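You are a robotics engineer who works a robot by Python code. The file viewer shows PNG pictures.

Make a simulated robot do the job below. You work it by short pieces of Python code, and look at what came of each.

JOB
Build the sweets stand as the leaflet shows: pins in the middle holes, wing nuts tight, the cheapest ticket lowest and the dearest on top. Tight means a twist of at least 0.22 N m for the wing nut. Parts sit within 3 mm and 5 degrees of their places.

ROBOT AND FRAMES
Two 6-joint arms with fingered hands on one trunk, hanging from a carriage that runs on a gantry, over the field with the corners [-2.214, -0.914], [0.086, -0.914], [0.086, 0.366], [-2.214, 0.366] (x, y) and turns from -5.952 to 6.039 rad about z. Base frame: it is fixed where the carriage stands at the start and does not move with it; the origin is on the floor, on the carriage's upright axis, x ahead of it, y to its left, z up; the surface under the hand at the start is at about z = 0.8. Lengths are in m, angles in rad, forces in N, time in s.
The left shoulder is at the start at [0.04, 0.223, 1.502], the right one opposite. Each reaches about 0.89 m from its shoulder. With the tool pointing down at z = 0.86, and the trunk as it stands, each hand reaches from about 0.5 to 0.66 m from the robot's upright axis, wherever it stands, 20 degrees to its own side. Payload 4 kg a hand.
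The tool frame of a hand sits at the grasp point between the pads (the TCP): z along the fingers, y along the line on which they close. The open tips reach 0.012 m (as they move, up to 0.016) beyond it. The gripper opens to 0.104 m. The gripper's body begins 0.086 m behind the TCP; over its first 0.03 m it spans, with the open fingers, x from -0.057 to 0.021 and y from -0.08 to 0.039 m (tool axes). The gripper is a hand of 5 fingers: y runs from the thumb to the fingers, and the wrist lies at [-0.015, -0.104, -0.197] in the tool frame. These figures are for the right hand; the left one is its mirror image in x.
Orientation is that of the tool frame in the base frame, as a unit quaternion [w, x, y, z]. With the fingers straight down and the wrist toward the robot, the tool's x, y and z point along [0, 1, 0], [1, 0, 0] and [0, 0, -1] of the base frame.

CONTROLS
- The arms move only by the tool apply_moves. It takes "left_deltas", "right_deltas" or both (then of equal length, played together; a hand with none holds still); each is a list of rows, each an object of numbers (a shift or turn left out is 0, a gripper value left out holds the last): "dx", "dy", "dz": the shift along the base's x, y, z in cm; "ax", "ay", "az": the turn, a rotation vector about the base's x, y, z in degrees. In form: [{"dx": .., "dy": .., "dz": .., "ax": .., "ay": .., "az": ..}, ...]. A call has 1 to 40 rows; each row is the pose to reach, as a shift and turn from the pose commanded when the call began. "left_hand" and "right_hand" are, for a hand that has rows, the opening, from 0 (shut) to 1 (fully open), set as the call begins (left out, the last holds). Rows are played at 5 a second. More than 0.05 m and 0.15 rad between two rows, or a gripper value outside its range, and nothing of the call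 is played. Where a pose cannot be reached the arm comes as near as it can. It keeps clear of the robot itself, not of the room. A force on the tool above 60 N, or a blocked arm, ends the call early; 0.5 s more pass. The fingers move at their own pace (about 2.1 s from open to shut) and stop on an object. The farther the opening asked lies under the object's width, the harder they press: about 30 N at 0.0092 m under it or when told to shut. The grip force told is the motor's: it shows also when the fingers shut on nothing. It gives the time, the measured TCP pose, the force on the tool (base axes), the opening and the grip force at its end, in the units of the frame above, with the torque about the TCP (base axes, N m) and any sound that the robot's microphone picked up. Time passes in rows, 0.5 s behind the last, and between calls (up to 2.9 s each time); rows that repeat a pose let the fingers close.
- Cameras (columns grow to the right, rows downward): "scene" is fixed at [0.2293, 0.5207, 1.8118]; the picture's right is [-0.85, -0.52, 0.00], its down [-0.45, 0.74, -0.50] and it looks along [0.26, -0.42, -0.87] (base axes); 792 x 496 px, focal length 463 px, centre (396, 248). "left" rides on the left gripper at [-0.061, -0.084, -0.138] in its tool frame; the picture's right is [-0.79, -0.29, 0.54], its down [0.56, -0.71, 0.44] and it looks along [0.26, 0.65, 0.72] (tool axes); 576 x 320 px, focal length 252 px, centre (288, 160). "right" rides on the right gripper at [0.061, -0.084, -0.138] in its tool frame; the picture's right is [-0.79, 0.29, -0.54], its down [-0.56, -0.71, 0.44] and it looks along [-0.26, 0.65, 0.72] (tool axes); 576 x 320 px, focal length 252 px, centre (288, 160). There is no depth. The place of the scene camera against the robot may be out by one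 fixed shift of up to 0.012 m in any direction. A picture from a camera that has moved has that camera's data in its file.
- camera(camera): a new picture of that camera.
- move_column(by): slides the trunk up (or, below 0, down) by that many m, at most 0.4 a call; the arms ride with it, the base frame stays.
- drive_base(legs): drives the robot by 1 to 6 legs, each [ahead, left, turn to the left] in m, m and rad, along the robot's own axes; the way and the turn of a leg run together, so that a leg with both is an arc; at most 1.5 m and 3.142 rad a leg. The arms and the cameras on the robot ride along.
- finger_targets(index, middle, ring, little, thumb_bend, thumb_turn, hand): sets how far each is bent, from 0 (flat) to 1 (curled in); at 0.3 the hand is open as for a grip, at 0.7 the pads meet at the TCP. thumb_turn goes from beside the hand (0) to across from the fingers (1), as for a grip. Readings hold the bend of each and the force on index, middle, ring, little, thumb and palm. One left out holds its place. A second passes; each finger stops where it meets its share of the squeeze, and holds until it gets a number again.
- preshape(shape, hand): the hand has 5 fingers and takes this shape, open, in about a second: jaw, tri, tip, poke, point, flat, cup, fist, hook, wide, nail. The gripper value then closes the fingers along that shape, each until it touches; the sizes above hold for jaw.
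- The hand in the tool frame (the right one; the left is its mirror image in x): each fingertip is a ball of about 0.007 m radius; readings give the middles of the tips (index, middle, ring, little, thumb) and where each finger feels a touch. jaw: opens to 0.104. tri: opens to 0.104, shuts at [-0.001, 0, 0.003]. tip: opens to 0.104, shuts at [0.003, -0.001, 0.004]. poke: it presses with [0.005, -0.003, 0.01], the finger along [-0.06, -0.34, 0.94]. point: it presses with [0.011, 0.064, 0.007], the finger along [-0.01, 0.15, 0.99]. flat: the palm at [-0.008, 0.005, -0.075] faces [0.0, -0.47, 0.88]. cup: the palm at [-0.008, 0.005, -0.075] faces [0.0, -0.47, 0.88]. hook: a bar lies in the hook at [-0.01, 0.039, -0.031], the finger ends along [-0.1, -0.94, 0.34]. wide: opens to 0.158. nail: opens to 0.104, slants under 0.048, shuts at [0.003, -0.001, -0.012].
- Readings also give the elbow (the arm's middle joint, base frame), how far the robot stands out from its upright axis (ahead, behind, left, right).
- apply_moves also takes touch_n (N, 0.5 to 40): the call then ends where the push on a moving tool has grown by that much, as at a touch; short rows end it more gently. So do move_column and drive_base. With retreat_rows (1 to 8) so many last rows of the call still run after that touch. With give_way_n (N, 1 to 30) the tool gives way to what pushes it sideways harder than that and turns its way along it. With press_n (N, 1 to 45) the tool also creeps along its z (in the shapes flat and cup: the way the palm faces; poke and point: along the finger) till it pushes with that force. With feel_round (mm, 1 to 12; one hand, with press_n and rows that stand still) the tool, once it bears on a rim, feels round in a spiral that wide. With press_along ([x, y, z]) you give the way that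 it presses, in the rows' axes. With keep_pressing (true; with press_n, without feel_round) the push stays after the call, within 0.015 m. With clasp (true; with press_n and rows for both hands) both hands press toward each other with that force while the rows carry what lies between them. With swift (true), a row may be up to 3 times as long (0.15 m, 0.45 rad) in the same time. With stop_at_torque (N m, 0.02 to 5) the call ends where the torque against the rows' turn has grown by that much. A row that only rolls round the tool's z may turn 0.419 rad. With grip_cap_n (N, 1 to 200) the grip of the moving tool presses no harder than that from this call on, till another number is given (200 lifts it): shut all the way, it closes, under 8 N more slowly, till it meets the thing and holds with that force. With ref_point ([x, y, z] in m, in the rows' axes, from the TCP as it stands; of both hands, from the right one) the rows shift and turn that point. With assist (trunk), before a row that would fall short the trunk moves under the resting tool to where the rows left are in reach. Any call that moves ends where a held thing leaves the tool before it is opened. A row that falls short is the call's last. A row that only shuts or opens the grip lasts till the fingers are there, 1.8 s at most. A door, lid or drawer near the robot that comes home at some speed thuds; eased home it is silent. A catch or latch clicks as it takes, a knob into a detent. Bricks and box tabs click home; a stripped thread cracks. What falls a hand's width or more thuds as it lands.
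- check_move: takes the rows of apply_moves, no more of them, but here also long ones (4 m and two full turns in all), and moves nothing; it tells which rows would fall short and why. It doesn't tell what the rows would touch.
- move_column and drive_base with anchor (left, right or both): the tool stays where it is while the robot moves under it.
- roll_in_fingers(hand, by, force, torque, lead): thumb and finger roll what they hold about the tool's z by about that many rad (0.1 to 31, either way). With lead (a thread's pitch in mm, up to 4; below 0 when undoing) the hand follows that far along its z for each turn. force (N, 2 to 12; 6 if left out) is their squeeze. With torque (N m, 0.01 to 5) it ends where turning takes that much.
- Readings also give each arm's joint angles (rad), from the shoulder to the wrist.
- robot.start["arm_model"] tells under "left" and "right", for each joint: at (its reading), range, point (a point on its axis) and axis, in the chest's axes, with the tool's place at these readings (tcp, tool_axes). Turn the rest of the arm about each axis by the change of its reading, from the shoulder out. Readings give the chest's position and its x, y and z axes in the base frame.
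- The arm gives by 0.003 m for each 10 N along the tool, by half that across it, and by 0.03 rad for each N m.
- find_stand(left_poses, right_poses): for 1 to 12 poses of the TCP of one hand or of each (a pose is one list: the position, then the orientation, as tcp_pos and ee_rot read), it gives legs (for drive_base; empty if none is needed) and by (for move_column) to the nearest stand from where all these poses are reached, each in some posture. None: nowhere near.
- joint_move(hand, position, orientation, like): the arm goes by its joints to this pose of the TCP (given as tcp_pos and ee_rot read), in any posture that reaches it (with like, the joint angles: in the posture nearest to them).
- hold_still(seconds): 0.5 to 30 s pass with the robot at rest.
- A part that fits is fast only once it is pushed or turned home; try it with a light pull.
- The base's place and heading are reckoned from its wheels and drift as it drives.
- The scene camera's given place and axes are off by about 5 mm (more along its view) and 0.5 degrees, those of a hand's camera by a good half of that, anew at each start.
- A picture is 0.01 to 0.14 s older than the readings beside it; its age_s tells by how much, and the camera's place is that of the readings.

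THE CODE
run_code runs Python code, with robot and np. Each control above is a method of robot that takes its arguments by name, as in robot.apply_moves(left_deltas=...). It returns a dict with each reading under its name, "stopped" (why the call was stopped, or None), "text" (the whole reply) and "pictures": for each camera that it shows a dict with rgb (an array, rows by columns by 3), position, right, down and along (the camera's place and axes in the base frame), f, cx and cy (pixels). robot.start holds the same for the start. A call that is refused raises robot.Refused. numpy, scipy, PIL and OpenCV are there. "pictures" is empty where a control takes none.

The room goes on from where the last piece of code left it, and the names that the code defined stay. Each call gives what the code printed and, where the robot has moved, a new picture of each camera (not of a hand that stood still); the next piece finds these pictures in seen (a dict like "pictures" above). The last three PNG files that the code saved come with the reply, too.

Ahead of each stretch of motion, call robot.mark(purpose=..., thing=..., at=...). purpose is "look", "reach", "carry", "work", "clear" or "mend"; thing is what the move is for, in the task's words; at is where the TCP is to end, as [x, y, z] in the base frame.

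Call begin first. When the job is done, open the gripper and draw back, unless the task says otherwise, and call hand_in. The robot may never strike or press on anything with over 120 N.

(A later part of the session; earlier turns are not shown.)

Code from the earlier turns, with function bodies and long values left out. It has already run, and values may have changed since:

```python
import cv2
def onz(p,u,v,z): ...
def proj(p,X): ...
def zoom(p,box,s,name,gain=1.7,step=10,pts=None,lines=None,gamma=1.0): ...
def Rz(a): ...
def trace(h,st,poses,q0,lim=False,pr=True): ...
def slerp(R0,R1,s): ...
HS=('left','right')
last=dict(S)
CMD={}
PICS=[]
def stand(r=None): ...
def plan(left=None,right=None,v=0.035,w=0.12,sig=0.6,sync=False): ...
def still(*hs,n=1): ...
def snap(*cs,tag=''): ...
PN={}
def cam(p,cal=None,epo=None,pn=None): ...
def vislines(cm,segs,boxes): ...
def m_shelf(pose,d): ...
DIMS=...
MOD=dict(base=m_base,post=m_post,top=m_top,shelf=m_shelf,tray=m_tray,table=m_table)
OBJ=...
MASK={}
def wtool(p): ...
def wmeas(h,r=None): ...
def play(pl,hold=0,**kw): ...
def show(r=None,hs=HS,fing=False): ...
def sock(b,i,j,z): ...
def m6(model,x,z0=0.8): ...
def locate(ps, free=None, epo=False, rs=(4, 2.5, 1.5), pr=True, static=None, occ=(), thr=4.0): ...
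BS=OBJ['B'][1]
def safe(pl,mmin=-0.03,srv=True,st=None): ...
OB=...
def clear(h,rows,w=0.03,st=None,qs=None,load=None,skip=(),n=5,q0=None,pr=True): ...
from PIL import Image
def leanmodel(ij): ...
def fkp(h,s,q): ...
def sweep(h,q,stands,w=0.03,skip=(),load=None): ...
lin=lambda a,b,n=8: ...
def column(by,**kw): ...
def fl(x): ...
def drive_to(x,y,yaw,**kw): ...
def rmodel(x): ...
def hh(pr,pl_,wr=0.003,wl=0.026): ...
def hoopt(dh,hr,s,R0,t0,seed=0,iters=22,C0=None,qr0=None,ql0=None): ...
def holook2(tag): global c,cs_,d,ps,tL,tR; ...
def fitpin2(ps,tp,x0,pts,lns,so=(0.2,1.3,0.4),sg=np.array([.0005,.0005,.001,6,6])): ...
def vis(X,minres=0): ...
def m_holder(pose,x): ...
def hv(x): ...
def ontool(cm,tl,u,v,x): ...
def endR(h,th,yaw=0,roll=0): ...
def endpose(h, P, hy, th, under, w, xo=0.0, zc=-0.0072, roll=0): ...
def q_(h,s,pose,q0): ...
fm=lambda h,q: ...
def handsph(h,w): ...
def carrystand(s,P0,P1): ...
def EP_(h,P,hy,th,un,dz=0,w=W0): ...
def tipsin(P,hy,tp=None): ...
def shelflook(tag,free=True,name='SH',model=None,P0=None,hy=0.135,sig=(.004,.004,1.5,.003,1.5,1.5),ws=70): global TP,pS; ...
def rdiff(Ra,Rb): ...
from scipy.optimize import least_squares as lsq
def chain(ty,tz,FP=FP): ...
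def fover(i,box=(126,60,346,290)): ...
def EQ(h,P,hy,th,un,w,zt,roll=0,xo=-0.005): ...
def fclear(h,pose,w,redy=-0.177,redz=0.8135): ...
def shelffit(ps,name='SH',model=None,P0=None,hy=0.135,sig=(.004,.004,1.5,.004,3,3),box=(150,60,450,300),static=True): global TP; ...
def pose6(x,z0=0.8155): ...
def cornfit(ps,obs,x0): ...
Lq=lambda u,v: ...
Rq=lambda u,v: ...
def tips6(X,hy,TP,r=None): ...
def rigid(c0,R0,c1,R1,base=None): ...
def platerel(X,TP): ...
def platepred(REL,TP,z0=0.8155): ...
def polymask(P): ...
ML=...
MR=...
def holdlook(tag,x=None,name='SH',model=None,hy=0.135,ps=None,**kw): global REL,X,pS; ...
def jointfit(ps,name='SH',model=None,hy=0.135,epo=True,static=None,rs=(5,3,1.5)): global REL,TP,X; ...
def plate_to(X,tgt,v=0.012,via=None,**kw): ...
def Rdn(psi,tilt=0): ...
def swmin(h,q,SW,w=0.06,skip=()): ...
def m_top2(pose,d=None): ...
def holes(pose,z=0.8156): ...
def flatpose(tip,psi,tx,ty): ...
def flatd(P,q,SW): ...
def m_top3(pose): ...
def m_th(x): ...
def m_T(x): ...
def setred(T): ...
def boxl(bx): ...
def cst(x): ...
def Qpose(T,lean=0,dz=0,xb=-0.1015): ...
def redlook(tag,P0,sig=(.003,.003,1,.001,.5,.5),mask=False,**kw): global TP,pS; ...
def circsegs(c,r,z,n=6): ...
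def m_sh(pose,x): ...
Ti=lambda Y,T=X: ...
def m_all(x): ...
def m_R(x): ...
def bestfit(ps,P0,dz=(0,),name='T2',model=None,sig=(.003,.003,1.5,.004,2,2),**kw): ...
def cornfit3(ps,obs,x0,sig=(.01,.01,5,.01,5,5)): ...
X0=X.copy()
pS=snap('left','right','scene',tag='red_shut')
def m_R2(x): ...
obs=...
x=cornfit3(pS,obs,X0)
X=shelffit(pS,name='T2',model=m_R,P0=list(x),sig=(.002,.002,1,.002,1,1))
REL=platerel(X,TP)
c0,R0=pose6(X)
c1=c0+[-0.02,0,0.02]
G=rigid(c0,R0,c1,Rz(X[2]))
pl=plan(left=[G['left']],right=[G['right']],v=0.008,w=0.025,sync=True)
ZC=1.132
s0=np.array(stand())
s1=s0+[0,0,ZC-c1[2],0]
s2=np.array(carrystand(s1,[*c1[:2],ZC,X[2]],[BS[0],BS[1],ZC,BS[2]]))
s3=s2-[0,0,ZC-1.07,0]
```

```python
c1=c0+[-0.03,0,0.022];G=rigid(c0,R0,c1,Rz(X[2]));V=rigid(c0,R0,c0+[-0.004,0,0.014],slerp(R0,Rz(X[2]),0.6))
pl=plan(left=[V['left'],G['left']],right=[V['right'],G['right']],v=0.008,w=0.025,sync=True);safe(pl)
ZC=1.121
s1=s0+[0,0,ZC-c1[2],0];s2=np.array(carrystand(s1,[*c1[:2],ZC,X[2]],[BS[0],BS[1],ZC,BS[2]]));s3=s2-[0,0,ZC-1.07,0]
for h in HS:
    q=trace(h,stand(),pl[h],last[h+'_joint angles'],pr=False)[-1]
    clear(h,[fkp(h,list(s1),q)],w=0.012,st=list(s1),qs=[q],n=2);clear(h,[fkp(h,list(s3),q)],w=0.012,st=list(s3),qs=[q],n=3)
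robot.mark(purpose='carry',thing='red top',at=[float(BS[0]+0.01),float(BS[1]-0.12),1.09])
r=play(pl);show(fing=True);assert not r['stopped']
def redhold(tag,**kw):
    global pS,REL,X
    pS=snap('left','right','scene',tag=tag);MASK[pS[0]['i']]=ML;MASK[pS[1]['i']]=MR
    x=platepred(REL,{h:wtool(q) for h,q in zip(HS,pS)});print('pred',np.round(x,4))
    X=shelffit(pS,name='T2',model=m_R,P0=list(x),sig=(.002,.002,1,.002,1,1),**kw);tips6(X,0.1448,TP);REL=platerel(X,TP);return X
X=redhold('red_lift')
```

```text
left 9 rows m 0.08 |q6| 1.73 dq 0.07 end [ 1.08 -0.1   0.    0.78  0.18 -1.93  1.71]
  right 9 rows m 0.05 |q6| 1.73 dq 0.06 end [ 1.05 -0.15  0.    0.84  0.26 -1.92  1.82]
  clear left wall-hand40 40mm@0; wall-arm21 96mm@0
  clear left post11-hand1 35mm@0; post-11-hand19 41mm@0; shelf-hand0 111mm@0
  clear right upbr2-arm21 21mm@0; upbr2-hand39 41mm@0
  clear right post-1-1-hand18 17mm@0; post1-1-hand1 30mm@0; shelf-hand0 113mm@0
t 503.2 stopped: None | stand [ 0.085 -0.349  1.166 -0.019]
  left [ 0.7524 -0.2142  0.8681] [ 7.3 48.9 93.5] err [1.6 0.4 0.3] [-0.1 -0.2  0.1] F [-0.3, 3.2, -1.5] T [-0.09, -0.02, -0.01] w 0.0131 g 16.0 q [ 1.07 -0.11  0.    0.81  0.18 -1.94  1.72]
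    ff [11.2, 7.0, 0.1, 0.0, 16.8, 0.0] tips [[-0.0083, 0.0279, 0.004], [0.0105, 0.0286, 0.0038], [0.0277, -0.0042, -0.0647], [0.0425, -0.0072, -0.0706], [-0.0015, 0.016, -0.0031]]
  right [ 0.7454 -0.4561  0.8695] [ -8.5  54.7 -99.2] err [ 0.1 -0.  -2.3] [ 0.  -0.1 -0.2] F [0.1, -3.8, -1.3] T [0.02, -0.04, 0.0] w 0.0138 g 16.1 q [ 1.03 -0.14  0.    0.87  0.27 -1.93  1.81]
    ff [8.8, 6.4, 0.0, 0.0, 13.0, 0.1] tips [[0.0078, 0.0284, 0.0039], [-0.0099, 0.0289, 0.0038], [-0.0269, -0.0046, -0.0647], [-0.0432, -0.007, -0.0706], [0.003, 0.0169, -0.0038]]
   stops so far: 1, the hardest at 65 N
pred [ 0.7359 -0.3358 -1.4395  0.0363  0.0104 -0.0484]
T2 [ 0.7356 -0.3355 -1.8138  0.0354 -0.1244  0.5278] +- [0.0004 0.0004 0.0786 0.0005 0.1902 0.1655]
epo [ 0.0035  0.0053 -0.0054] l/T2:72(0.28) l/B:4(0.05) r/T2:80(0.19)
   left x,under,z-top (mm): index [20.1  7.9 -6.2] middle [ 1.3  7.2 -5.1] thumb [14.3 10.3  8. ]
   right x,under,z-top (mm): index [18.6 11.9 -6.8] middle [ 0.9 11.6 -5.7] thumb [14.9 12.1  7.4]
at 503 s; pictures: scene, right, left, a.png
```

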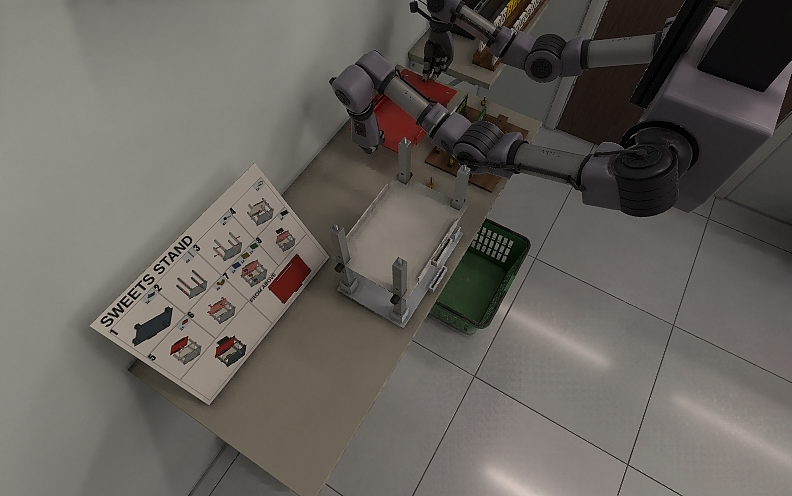

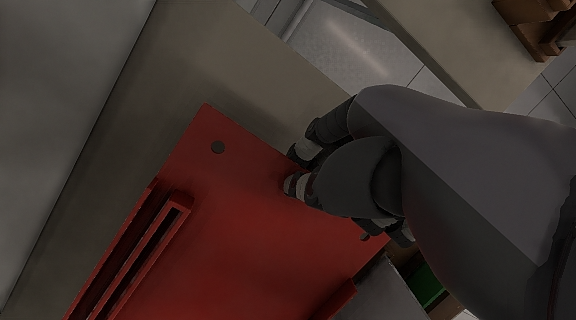

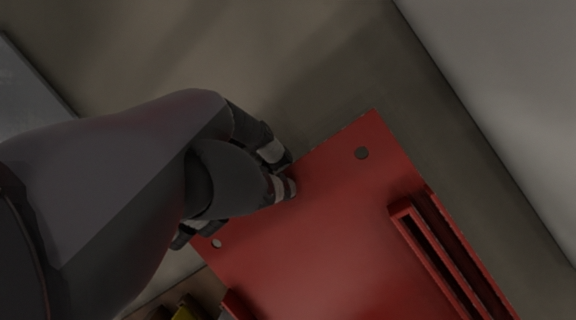

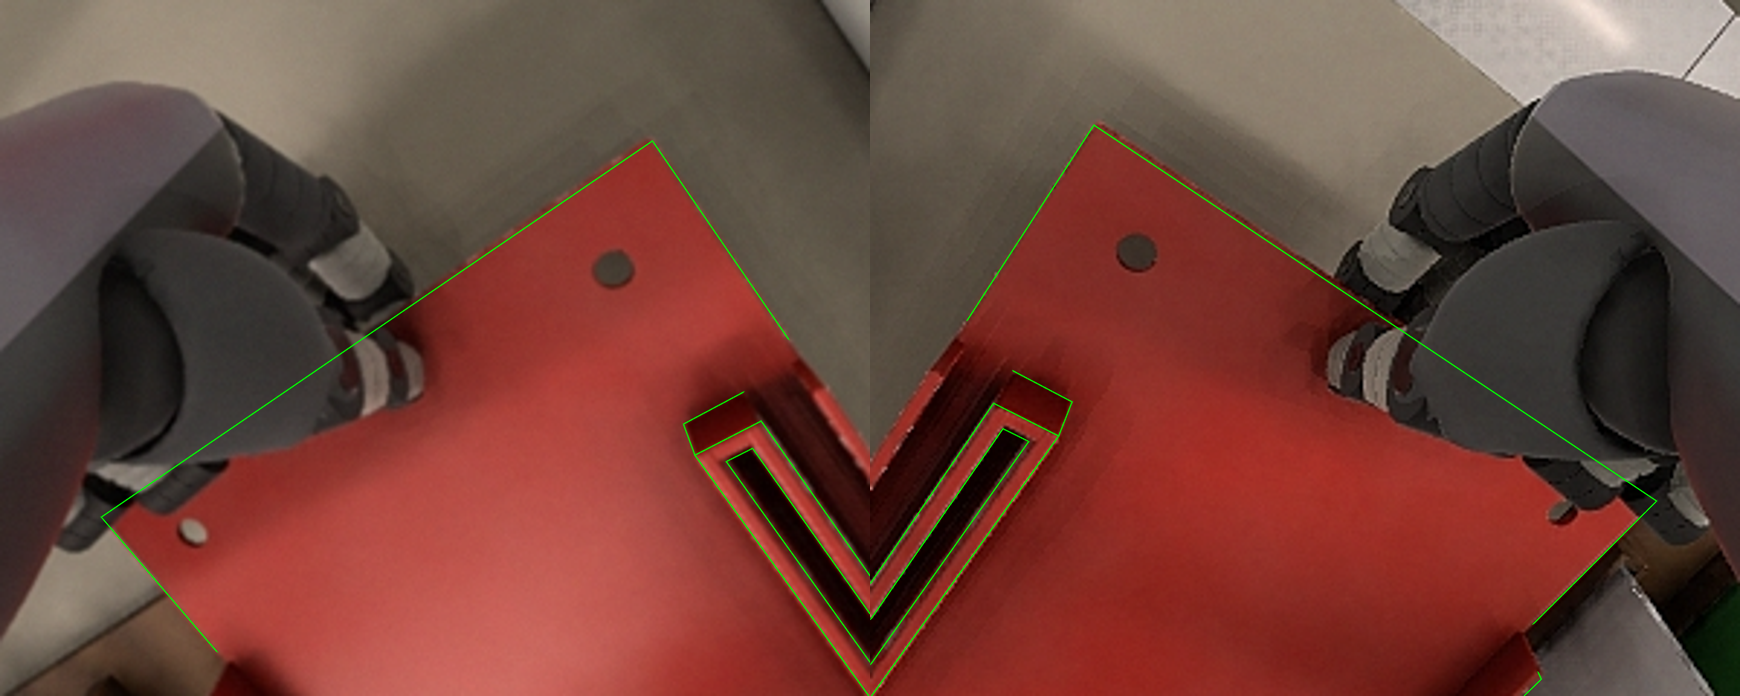

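```python
column(ZC-(0.8155+X[3]))
s=stand();s2=carrystand(s,[X[0],X[1],ZC,X[2]],[BS[0],BS[1],ZC,BS[2]]);print(np.round(s2,4))
drive_to(s2[0],s2[1]-0.004,s2[3])
pS=snap('left','right','scene',tag='red_over')
for q,m in zip(pS,(ML,MR)):MASK[q['i']]=m
OBJ['SHs']=['shelfs',np.array([BS[0],BS[1],BS[2]]),0,0];del OBJ['SHs']
Image.fromarray(np.hstack([zoom(cam(q),b,2.9,None,step=0,gain=2,pts=[sock(BS,i,j,z) for i in(1,-1) for j in(1,-1) for z in(1.068,1.088)]) for q,b in zip(pS,((150,60,450,300),(126,60,426,300)))])).save('a.png')
```

```text
t 507.0 stopped: None | stand [ 0.085 -0.347  1.436 -0.019]
  left [ 0.7537 -0.2143  1.1369] [ 7.5 49.1 93.6] err [ 2.9  0.3 -1. ] [-0.3 -0.1  0.1] F [-0.5, 4.1, -1.9] T [-0.06, 0.0, 0.03] w 0.0135 g 16.1 q [ 1.07 -0.11  0.    0.8   0.18 -1.93  1.72]
  right [ 0.7442 -0.4549  1.1387] [ -8.5  54.7 -99.2] err [-1.1  1.2 -3.2] [ 0.  -0.1 -0.2] F [0.3, -3.8, -2.1] T [0.05, 0.0, 0.05] w 0.0141 g 16.7 q [ 1.03 -0.14  0.    0.87  0.27 -1.93  1.81]
   stops so far: 1, the hardest at 65 N
[-0.1426  0.0393  1.4355 -0.    ]
t 509.8 stopped: None | stand [-0.147  0.025  1.436  0.003]
  left [0.5202 0.1721 1.1382] [ 7.5 49.1 94.8] err [0. 0. 0.] [0. 0. 0.] F [0.1, 3.6, -1.6] T [-0.07, 0.0, -0.01] w 0.0138 g 15.5 q [ 1.07 -0.11  0.    0.8   0.18 -1.93  1.72]
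  right [ 0.5155 -0.0689  1.1401] [ -8.6  54.7 -98.1] err [0. 0. 0.] [0. 0. 0.] F [0.5, -3.5, -1.3] T [0.04, -0.03, -0.01] w 0.0143 g 16.1 q [ 1.03 -0.14  0.    0.87  0.27 -1.93  1.82]
   stops so far: 1, the hardest at 65 N
at 510 s; pictures: scene, right, left, a.png
```

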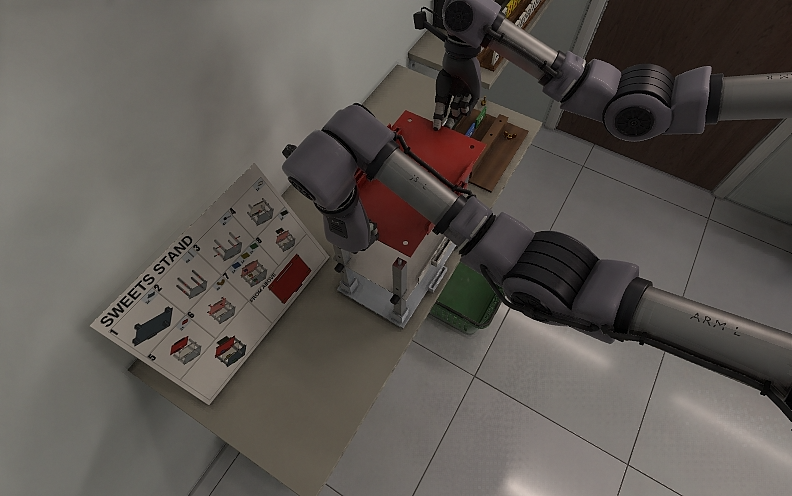

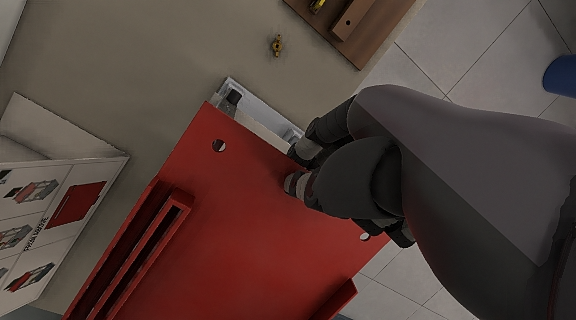

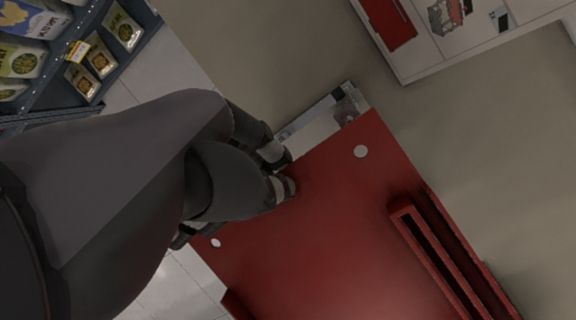

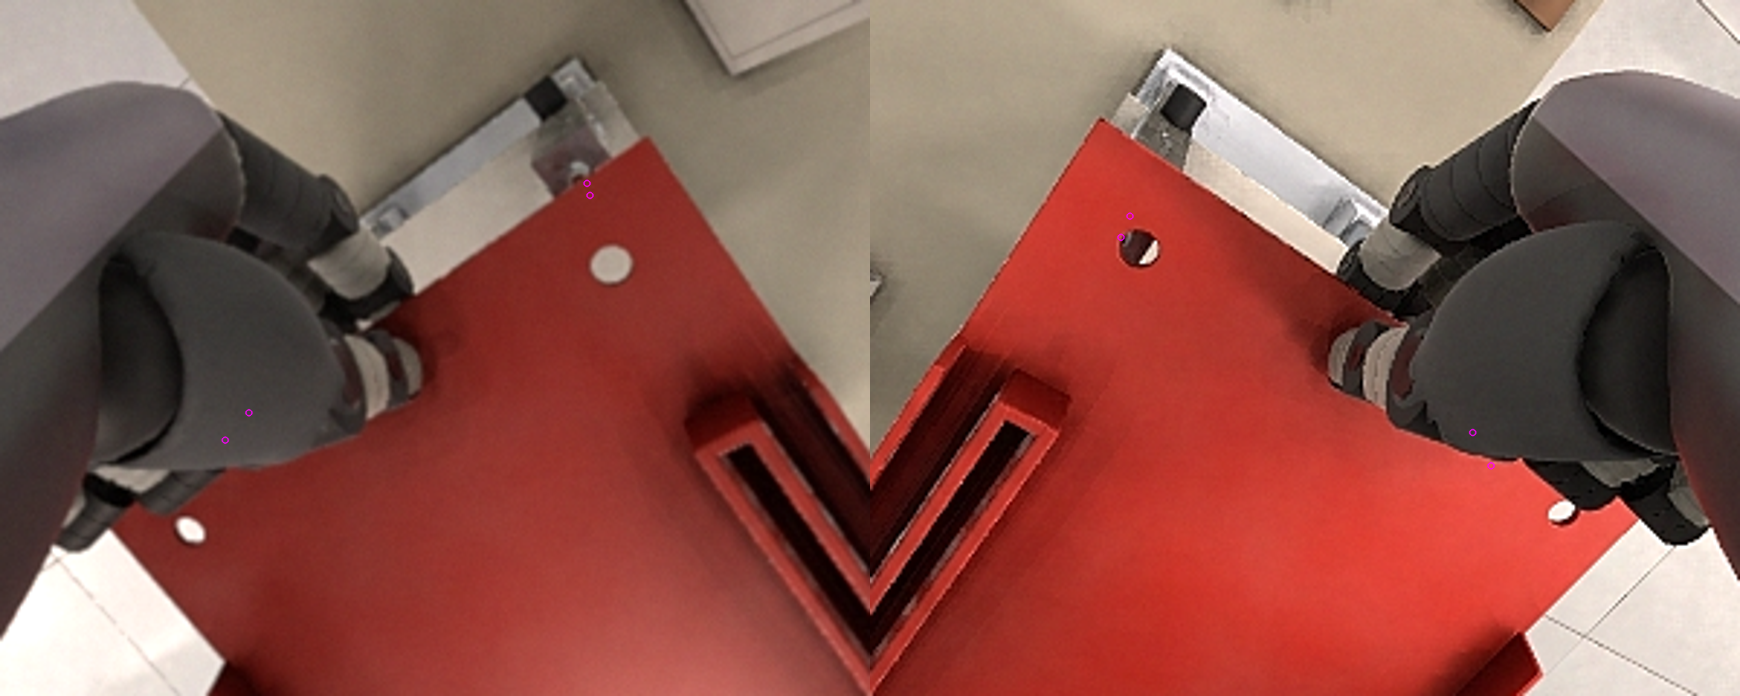

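```python
def holecen(p,uv,r=11):
    a=p['rgb'].astype(float);x0,y0=int(uv[0])-r,int(uv[1])-r;b=a[y0:y0+2*r+1,x0:x0+2*r+1]
    red=(b[...,0]-(b[...,1]+b[...,2])/2)/(b.sum(2)+30);t=np.median(red[0]);w=np.clip((t*0.75-red)/(t*0.5),0,1)
    n,lab=cv2.connectedComponents((w>0.3).astype(np.uint8));yy,xx=np.mgrid[:2*r+1,:2*r+1]
    k=min(range(1,n),key=lambda k:np.hypot(xx[lab==k].mean()-r,yy[lab==k].mean()-r));m=cv2.dilate((lab==k).astype(np.uint8),np.ones((3,3),np.uint8))>0;w=w*m
    return np.array([x0+0.5+(w*xx).sum()/w.sum(),y0+0.5+(w*yy).sum()/w.sum()]),w.sum()
def redjoint(ps,epo=True,rs=(7,4,2.5,1.5)):
    global X,TP,REL
    for it in range(2):
        x=platepred(REL,{h:wtool(q) for h,q in zip(HS,ps)})
        X=locate(ps[:2],free={'T2':(lambda x:m6(m_R,x,0.8155),x,[.004,.004,1,.002,1,1])},epo=epo,rs=rs if it==0 else (2.5,1.5),pr=it==1)['T2']
    TP={h:wtool(q) for h,q in zip(HS,ps)};tips6(X,0.1448,TP,ps[0]['r']);REL=platerel(X,TP)
    c,R=pose6(X);ims=[]
    for k,(q,j) in enumerate(zip(ps,(1,-1))):
        cm=cam(q)
        for i in(1,-1):
            H=c+R@[i*.07,j*.125,0];u=proj(cm,H)
            try:uv,ar=holecen(q,u);Y=onz(cm,*uv,H[2]-0.0005);print('hole',i,j,'px off',np.round(uv-u,1),'area %.0f'%ar,'hole - stud mm',np.round((Y-sock(BS,i,j,0))[:2]*1000,1))
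            except Exception as e:print('hole',i,j,e)
    st=[MOD[o[0]](o[1],DIMS[o[0]]) for k,o in OBJ.items() if o[2]<=ps[0]['i']<=o[3]];m=m6(m_R,X,0.8155);sg=list(m[0])+sum([list(a[0]) for a in st],[]);bx=list(m[1])+sum([list(a[1]) for a in st],[])
    for h,q in zip(HS,ps):
        b=(300,70,400,180) if h=='left' else (176,70,276,180);pts=[sock(BS,i,j,z) for i in(1,-1) for j in(1,-1) for z in(1.088,)]
        ims+=[zoom(cam(q),b,4.5,None,step=0,gain=2),zoom(cam(q),b,4.5,None,step=0,gain=2,lines=vislines(cam(q),sg,bx),pts=pts)]
    Image.fromarray(np.hstack(ims)).save('a.png');print('plate - base: mm',np.round((X[:2]-BS[:2])*1000,1),'yaw',round(X[2]-BS[2],2),'z',round(0.8155+X[3],4),'tilt',np.round(X[4:],2));return X
MOD['shelfs']=lambda pose,d:m6(lambda x:m_shelf(x,DIMS['shelf']),[*pose,0.128,0,0],0.8155);DIMS['shelfs']=None
OBJ['SHs']=['shelfs',np.array([BS[0]-0.0003,BS[1]-0.0004,BS[2]-0.1]),[p['i'] for p in PICS if p['tag']=='sh_done'][0],10**6]
X=redjoint(pS)
```

```text
T2 [ 0.5048  0.0481 -0.9526  0.3064  0.2689  0.4501] +- [0.0002 0.0003 0.0779 0.0004 0.1949 0.1257]
epo [ 0.0034  0.0012 -0.0052] l/T2:61(0.22) l/B:16(0.18) l/S11:15(0.33) l/SHs:13(0.20) r/T2:85(0.21) r/TR:20(0.16) r/B:31(0.14) r/S1-1:15(0.23) r/SHs:20(0.19)
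   left x,under,z-top (mm): index [19.   9.8 -8.6] middle [ 0.4  9.5 -6.9] thumb [14.2 11.   6. ]
   right x,under,z-top (mm): index [19.1 12.3 -7.9] middle [ 0.9 12.8 -5.9] thumb [13.7 12.8  5.9]
hole 1 1 px off [-0.5  0.2] area 156 hole - stud mm [ -2.8 -14.9]
hole -1 1 px off [0.5 0.5] area 48 hole - stud mm [ -2.9 -15.1]
hole 1 -1 px off [ 0.2 -0.2] area 75 hole - stud mm [ -3.4 -14.9]
hole -1 -1 px off [ 1.4 -1. ] area 13 hole - stud mm [ -4.2 -15.6]
plate - base: mm [ -2.8 -14.6] yaw -0.2 z 1.1219 tilt [0.27 0.45]
at 510 s; pictures: a.png
```

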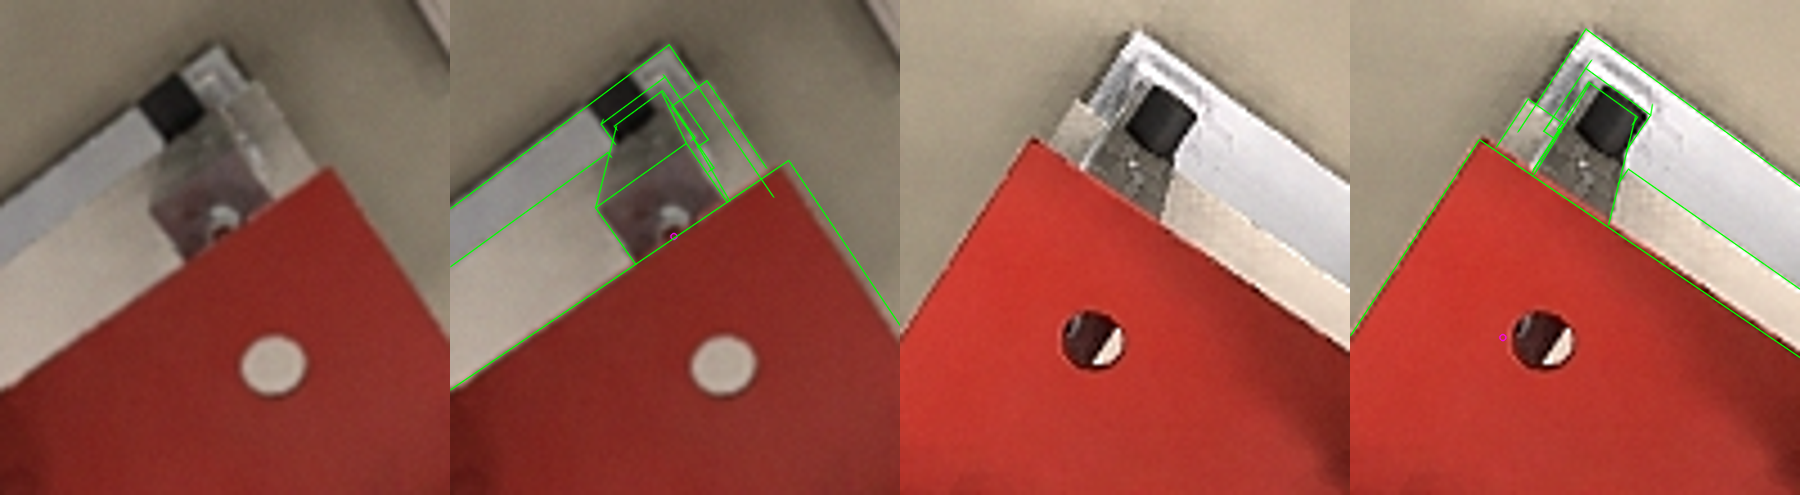

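```python
for h in HS:CMD[h]=wmeas(h)
pl=plate_to(X,[BS[0]+0.0004,BS[1]+0.0003,1.096,BS[2]-0.1],via=0.012,v=0.008)
play(pl);show()
pS=snap('left','right','scene',tag='red_over2')
for q,m in zip(pS,(ML,MR)):MASK[q['i']]=m
X=redjoint(pS,epo=False,rs=(4,2.5,1.5))
def holezoom(ps,s=10):
    c,R=pose6(X);ims=[]
    for q,j in zip(ps,(1,-1)):
        cm=cam(q)
        for i in(1,-1):
            u=proj(cm,c+R@[i*.07,j*.125,0]);S=sock(BS,i,j,1.088);L=[(np.r_[a],np.r_[b]) for a,b in circsegs(S[:2],0.003,1.088,16)]
            ims.append(np.vstack([zoom(cm,(u[0]-18,u[1]-18,u[0]+18,u[1]+18),s,None,step=0,gain=2.2),zoom(cm,(u[0]-18,u[1]-18,u[0]+18,u[1]+18),s,None,step=0,gain=2.2,lines=L)]))
    Image.fromarray(np.hstack(ims)).save('b.png')
holezoom(pS)
```

```text
left 7 rows m 0.10 |q6| 1.83 dq 0.06 end [ 1.09 -0.08  0.    0.68  0.2  -1.83  1.67]
  right 7 rows m 0.04 |q6| 1.83 dq 0.02 end [ 1.03 -0.16  0.    0.78  0.24 -1.83  1.81]
t 511.7 stopped: None | stand [-0.147  0.026  1.436  0.003]
  left [0.5232 0.1826 1.1119] [ 6.8 49.5 94.4] err [ 0.2 -0.4  0.1] [-0.1 -0.  -0. ] F [0.0, 0.5, -1.0] T [-0.15, -0.02, -0.01] w 0.0138 g 16.0 q [ 1.06 -0.08  0.    0.73  0.2  -1.85  1.68]
  right [ 0.5198 -0.0578  1.115 ] [ -8.1  54.5 -97.7] err [1.1 0.2 0.2] [ 0.   0.2 -0.1] F [0.6, -1.7, -1.6] T [0.04, -0.04, 0.0] w 0.0143 g 16.2 q [ 1.03 -0.16  0.    0.78  0.24 -1.84  1.8 ]
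   stops so far: 1, the hardest at 65 N
T2 [ 0.5086  0.0627 -0.9357  0.2805 -0.0903  0.4557] +- [0.0002 0.0003 0.0727 0.0004 0.1943 0.1197]
epo [ 0.0034  0.0012 -0.0052] l/T2:59(0.21) l/B:16(0.15) l/S11:11(0.33) l/SHs:8(0.42) r/T2:86(0.21) r/TR:14(0.17) r/B:21(0.18) r/S1-1:17(0.20) r/SHs:19(0.32)
   left x,under,z-top (mm): index [18.7  9.6 -8.7] middle [ 0.1  9.4 -7.1] thumb [13.  12.1  4.9]
   right x,under,z-top (mm): index [19.1 12.5 -8.2] middle [ 0.9 12.9 -6.3] thumb [13.7 12.9  5.6]
hole 1 1 px off [-1.5 -1.8] area 41 hole - stud mm [1.2 1.2]
hole -1 1 px off [0.5 0.7] area 49 hole - stud mm [ 0.8 -0.7]
hole 1 -1 px off [-1.3  0.3] area 84 hole - stud mm [1.1 0.6]
hole -1 -1 px off [-0.5  0.2] area 3 hole - stud mm [0.4 0.8]
plate - base: mm [ 1. -0.] yaw -0.19 z 1.096 tilt [-0.09  0.46]
at 512 s; pictures: scene, right, left, a.png, b.png
```

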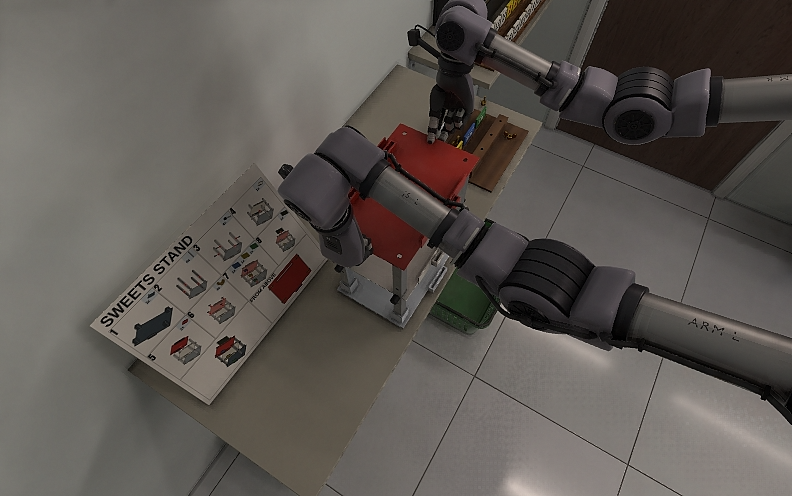

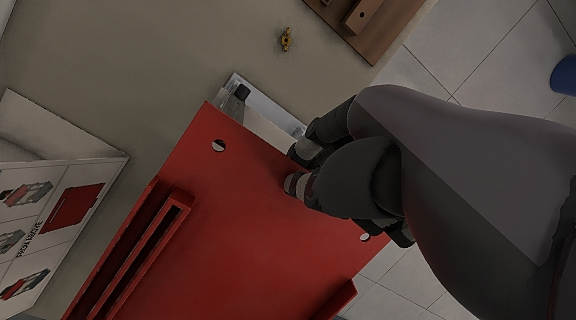

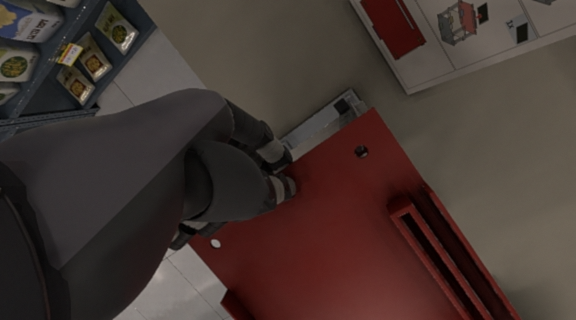

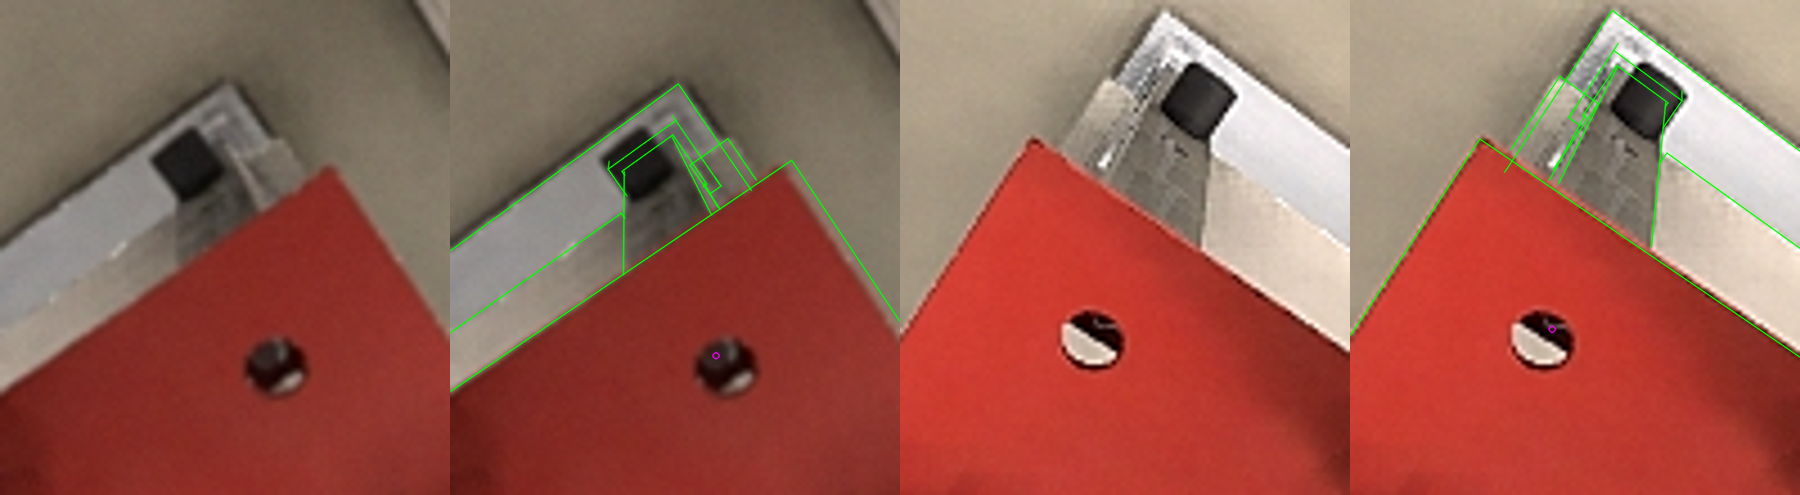

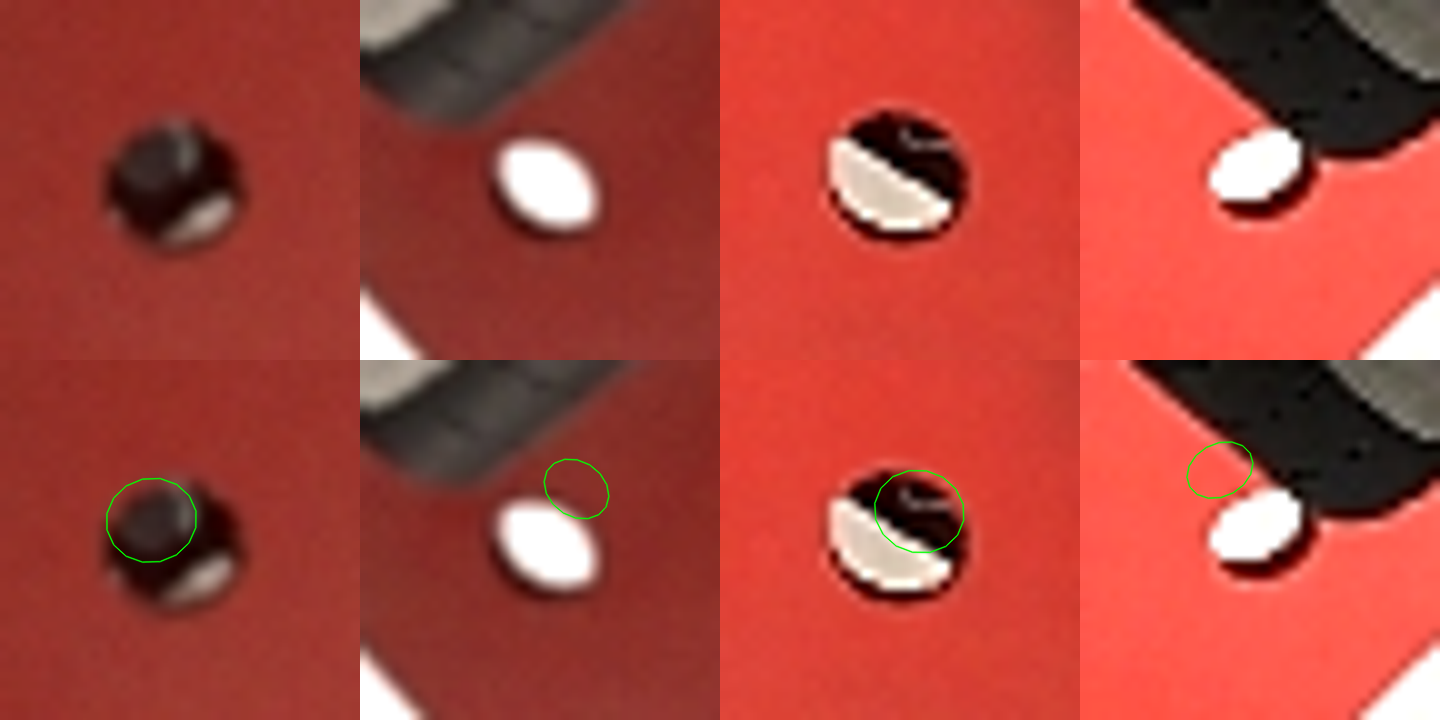

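```python
def sq(ij,z,h=0.0101):
    P=[sock(BS,*ij,z)+Rz(BS[2])@[a*h,b*h,0] for a,b in((1,1),(1,-1),(-1,-1),(-1,1),(1,1))];return list(zip(P[:-1],P[1:]))
ims=[]
for tag in('red_over','red_over2'):
  row=[]
  for q,j in zip([p for p in PICS if p['tag']==tag][:2],(1,-1)):
    cm=cam(q);u=np.array([361,150]) if j==1 else np.array([218,146]);S=sock(BS,1,j,1.088);L=[(np.r_[a],np.r_[b]) for a,b in circsegs(S[:2],0.003,1.088,16)]+sq((1,j),1.068)
    b=(u[0]-25,u[1]-45,u[0]+25,u[1]+15);row+=[zoom(cm,b,8,None,step=0,gain=3.5,gamma=0.8),zoom(cm,b,8,None,step=0,gain=3.5,gamma=0.8,lines=L)]
  ims.append(np.hstack(row))
Image.fromarray(np.vstack(ims)).save('a.png')
for ij in((1,-1),(-1,-1),(1,1),(-1,1)):
    n='S%d%d'%ij
    for tags in(('sh_done',),('Qdrag',),('Qhover','Qdown'),('red_over','red_over2')):
        pp=[p for p in PICS if p['tag'] in tags and p['cam']!='scene']
        try:
            x=locate(pp,free={n:(leanmodel(ij),[0,0,0,0],[1.5,1.5,.0004,.0004])},static=[k for k in OBJ if k!=n],pr=False,occ=m6(m_R,X,0.8155)[1] if 'red_over' in tags else ())[n];print(n,tags,'top shift mm x %.1f y %.1f'%(x[1]*4.9+x[2]*1e3,-x[0]*4.9+x[3]*1e3))
        except Exception as e:print(n,tags,e)
```

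```text
S1-1 ('sh_done',) top shift mm x 0.3 y 0.4
S1-1 ('Qdrag',) top shift mm x -1.6 y 2.6
S1-1 ('Qhover', 'Qdown') top shift mm x 0.0 y 0.0
S1-1 ('red_over', 'red_over2') top shift mm x 0.4 y -0.9
S-1-1 ('sh_done',) top shift mm x -3.1 y -9.0
S-1-1 ('Qdrag',) top shift mm x 0.6 y -0.6
S-1-1 ('Qhover', 'Qdown') top shift mm x 0.0 y 0.0
S-1-1 ('red_over', 'red_over2') top shift mm x 0.0 y 0.0
S11 ('sh_done',) top shift mm x 0.0 y 0.0
S11 ('Qdrag',) top shift mm x 0.2 y 0.1
S11 ('Qhover', 'Qdown') top shift mm x 2.6 y -4.1
S11 ('red_over', 'red_over2') top shift mm x -0.7 y -2.4
S-11 ('sh_done',) top shift mm x 0.0 y 0.0
S-11 ('Qdrag',) top shift mm x -0.2 y -0.1
S-11 ('Qhover', 'Qdown') top shift mm x 0.0 y 0.0
S-11 ('red_over', 'red_over2') top shift mm x 0.0 y 0.0
at 512 s; pictures: a.png
```

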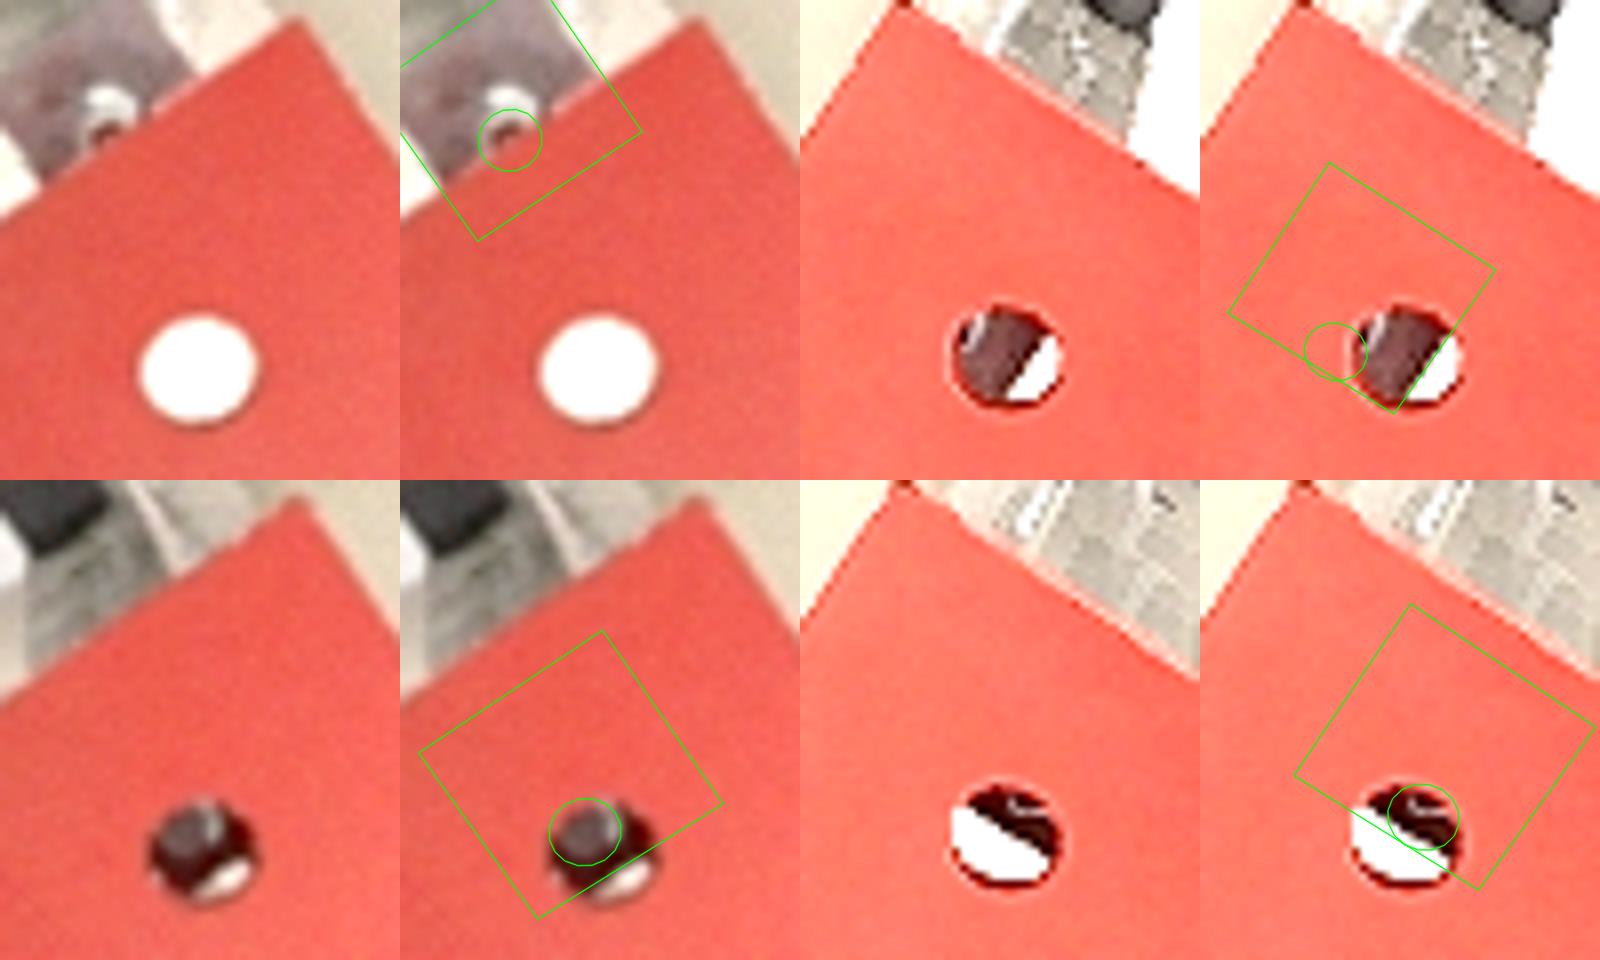

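```python
q=[p for p in PICS if p['tag']=='sh_done' and p['cam']=='right'][0]
PN[q['i']]=np.zeros(6)
fr={'S-1-1':(leanmodel((-1,-1)),[0,0,0,0],[1,1,.0003,.0003]),'S1-1':(leanmodel((1,-1)),[0,0,0,0],[1,1,.0003,.0003]),'SHs':(lambda x:MOD['shelfs'](x,None),list(OBJ['SHs'][1]),[.002,.002,.5])}
r_=locate([q],free=fr,static=['B'],rs=(5,3,2,1.5))
for n in('S-1-1','S1-1'):x=r_[n];print(n,'top shift mm x %.1f y %.1f'%(x[1]*4.9+x[2]*1e3,-x[0]*4.9+x[3]*1e3))
print(r_['SHs']-BS)
ms=[fr[k][0](r_[k]) for k in fr]+[MOD['base'](BS,DIMS['base'])];c=cam(q)
Image.fromarray(zoom(c,(0,0,320,250),4.5,None,step=0,gain=1.8,lines=vislines(c,sum([list(m[0]) for m in ms],[]),sum([list(m[1]) for m in ms],[])))).save('a.png')
```

```text
S-1-1 [-0.3715  0.1092  0.0003  0.    ] +- [0.1783 0.0972 0.0002 0.0003]
S1-1 [-0.1547  0.255   0.     -0.0001] +- [0.2386 0.3963 0.0003 0.0002]
SHs [ 0.5079  0.0624 -0.7086] +- [0.0004 0.0002 0.1284]
epo [ 0.0034  0.0012 -0.0052] r/S-1-1:45(0.09) r/S1-1:47(0.07) r/SHs:40(0.08) r/B:96(0.27)
S-1-1 top shift mm x 0.8 y 1.8
S1-1 top shift mm x 1.3 y 0.7
[ 0.0003 -0.0003  0.0398]
at 512 s; pictures: a.png
```

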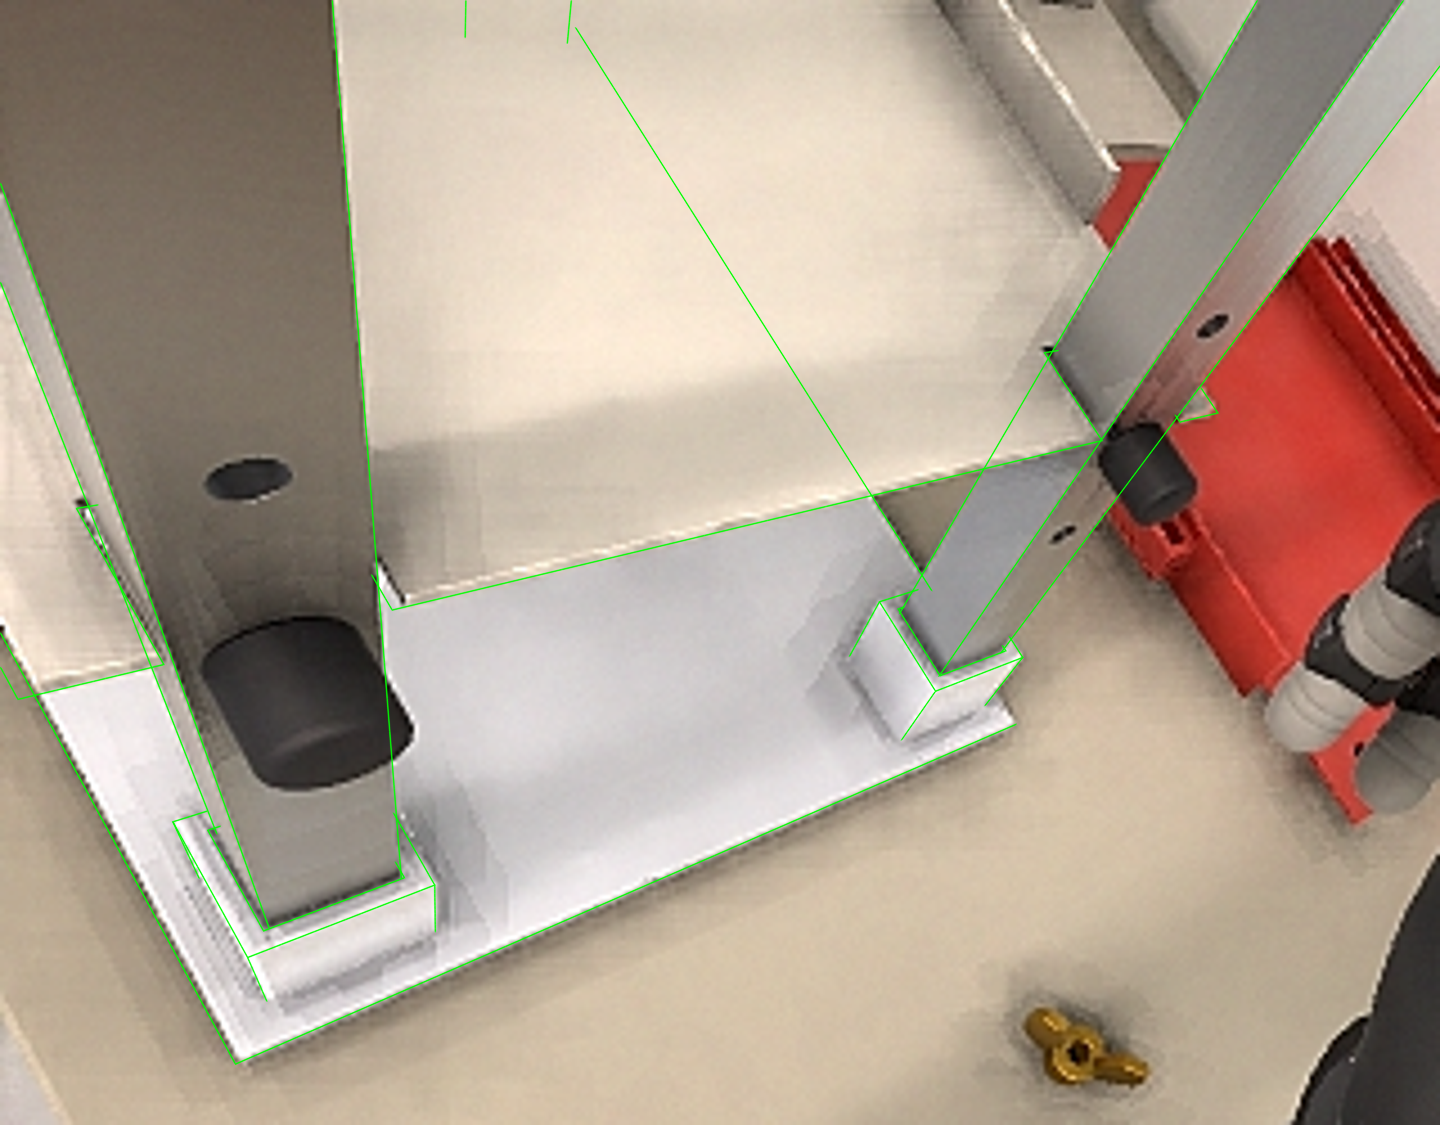

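```python
c0,R0=pose6(X)
pl=plate_to(X,[X[0]-0.0009,X[1]-0.0009,1.083,X[2]+0.05],via=0.011,v=0.003)
r=play(pl,touch_n=3);show(fing=True)
pS=snap('left','right','scene',tag='red_in1')
for q,m in zip(pS,(ML,MR)):MASK[q['i']]=m
X=redjoint(pS,epo=False,rs=(4,2.5,1.5));holezoom(pS)
```

```text
left 7 rows m 0.12 |q6| 1.80 dq 0.05 end [ 1.07 -0.08  0.    0.67  0.19 -1.8   1.67]
  right 7 rows m 0.04 |q6| 1.80 dq 0.01 end [ 1.02 -0.16  0.    0.77  0.24 -1.8   1.79]
t 513.2 stopped: None | stand [-0.147  0.026  1.436  0.003]
  left [0.5211 0.1825 1.0987] [ 6.1 49.4 93.9] err [-0.8  0.4 -0.4] [-0.1 -0.   0. ] F [-0.2, 1.5, -2.0] T [-0.09, -0.01, -0.01] w 0.0139 g 16.2 q [ 1.04 -0.08  0.    0.74  0.19 -1.83  1.68]
    ff [10.4, 6.4, 0.0, 0.0, 15.0, 0.0] tips [[-0.0082, 0.0286, 0.0042], [0.0097, 0.0282, 0.0038], [0.0277, -0.0042, -0.0647], [0.0425, -0.0072, -0.0706], [-0.0016, 0.017, -0.0024]]
  right [ 0.5182 -0.0579  1.1015] [ -7.   54.4 -96.6] err [ 0.4  1.  -0.3] [-0.2  0.   0.1] F [0.4, -2.5, -2.1] T [0.09, 0.0, 0.01] w 0.0143 g 16.2 q [ 1.01 -0.16  0.    0.78  0.24 -1.81  1.79]
    ff [8.5, 7.4, 0.1, 0.0, 13.3, 0.0] tips [[0.0084, 0.0296, 0.0038], [-0.0099, 0.0289, 0.0038], [-0.0269, -0.0046, -0.0647], [-0.0432, -0.007, -0.0706], [0.0019, 0.0184, -0.0035]]
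   stops so far: 1, the hardest at 65 N
T2 [ 0.5076  0.0617 -0.7001  0.2675 -0.0069  0.1705] +- [0.0002 0.0003 0.0724 0.0004 0.1953 0.1179]
epo [ 0.0034  0.0012 -0.0052] l/T2:60(0.16) l/B:19(0.18) l/S11:7(0.14) l/SHs:10(0.32) r/T2:84(0.19) r/TR:13(0.21) r/B:20(0.22) r/S1-1:15(0.16) r/SHs:18(0.29)
   left x,under,z-top (mm): index [18.7  9.9 -8.7] middle [ 0.8  9.8 -7. ] thumb [13.  12.3  4.8]
   right x,under,z-top (mm): index [19.2 12.4 -8.2] middle [ 1.  12.9 -6.4] thumb [13.6 13.   5.6]
hole 1 1 px off [-0.1 -0.2] area 62 hole - stud mm [-0.2 -0.9]
hole -1 1 px off [0.6 1.4] area 53 hole - stud mm [-1.1 -2.4]
hole 1 -1 px off [ 0.4 -0.5] area 66 hole - stud mm [ 0.  -1.1]
hole -1 -1 px off [ 3.  -1.5] area 6 hole - stud mm [-1.6 -3.4]
plate - base: mm [-0.  -0.9] yaw 0.05 z 1.083 tilt [-0.01  0.17]
at 513 s; pictures: scene, right, left, a.png, b.png
```

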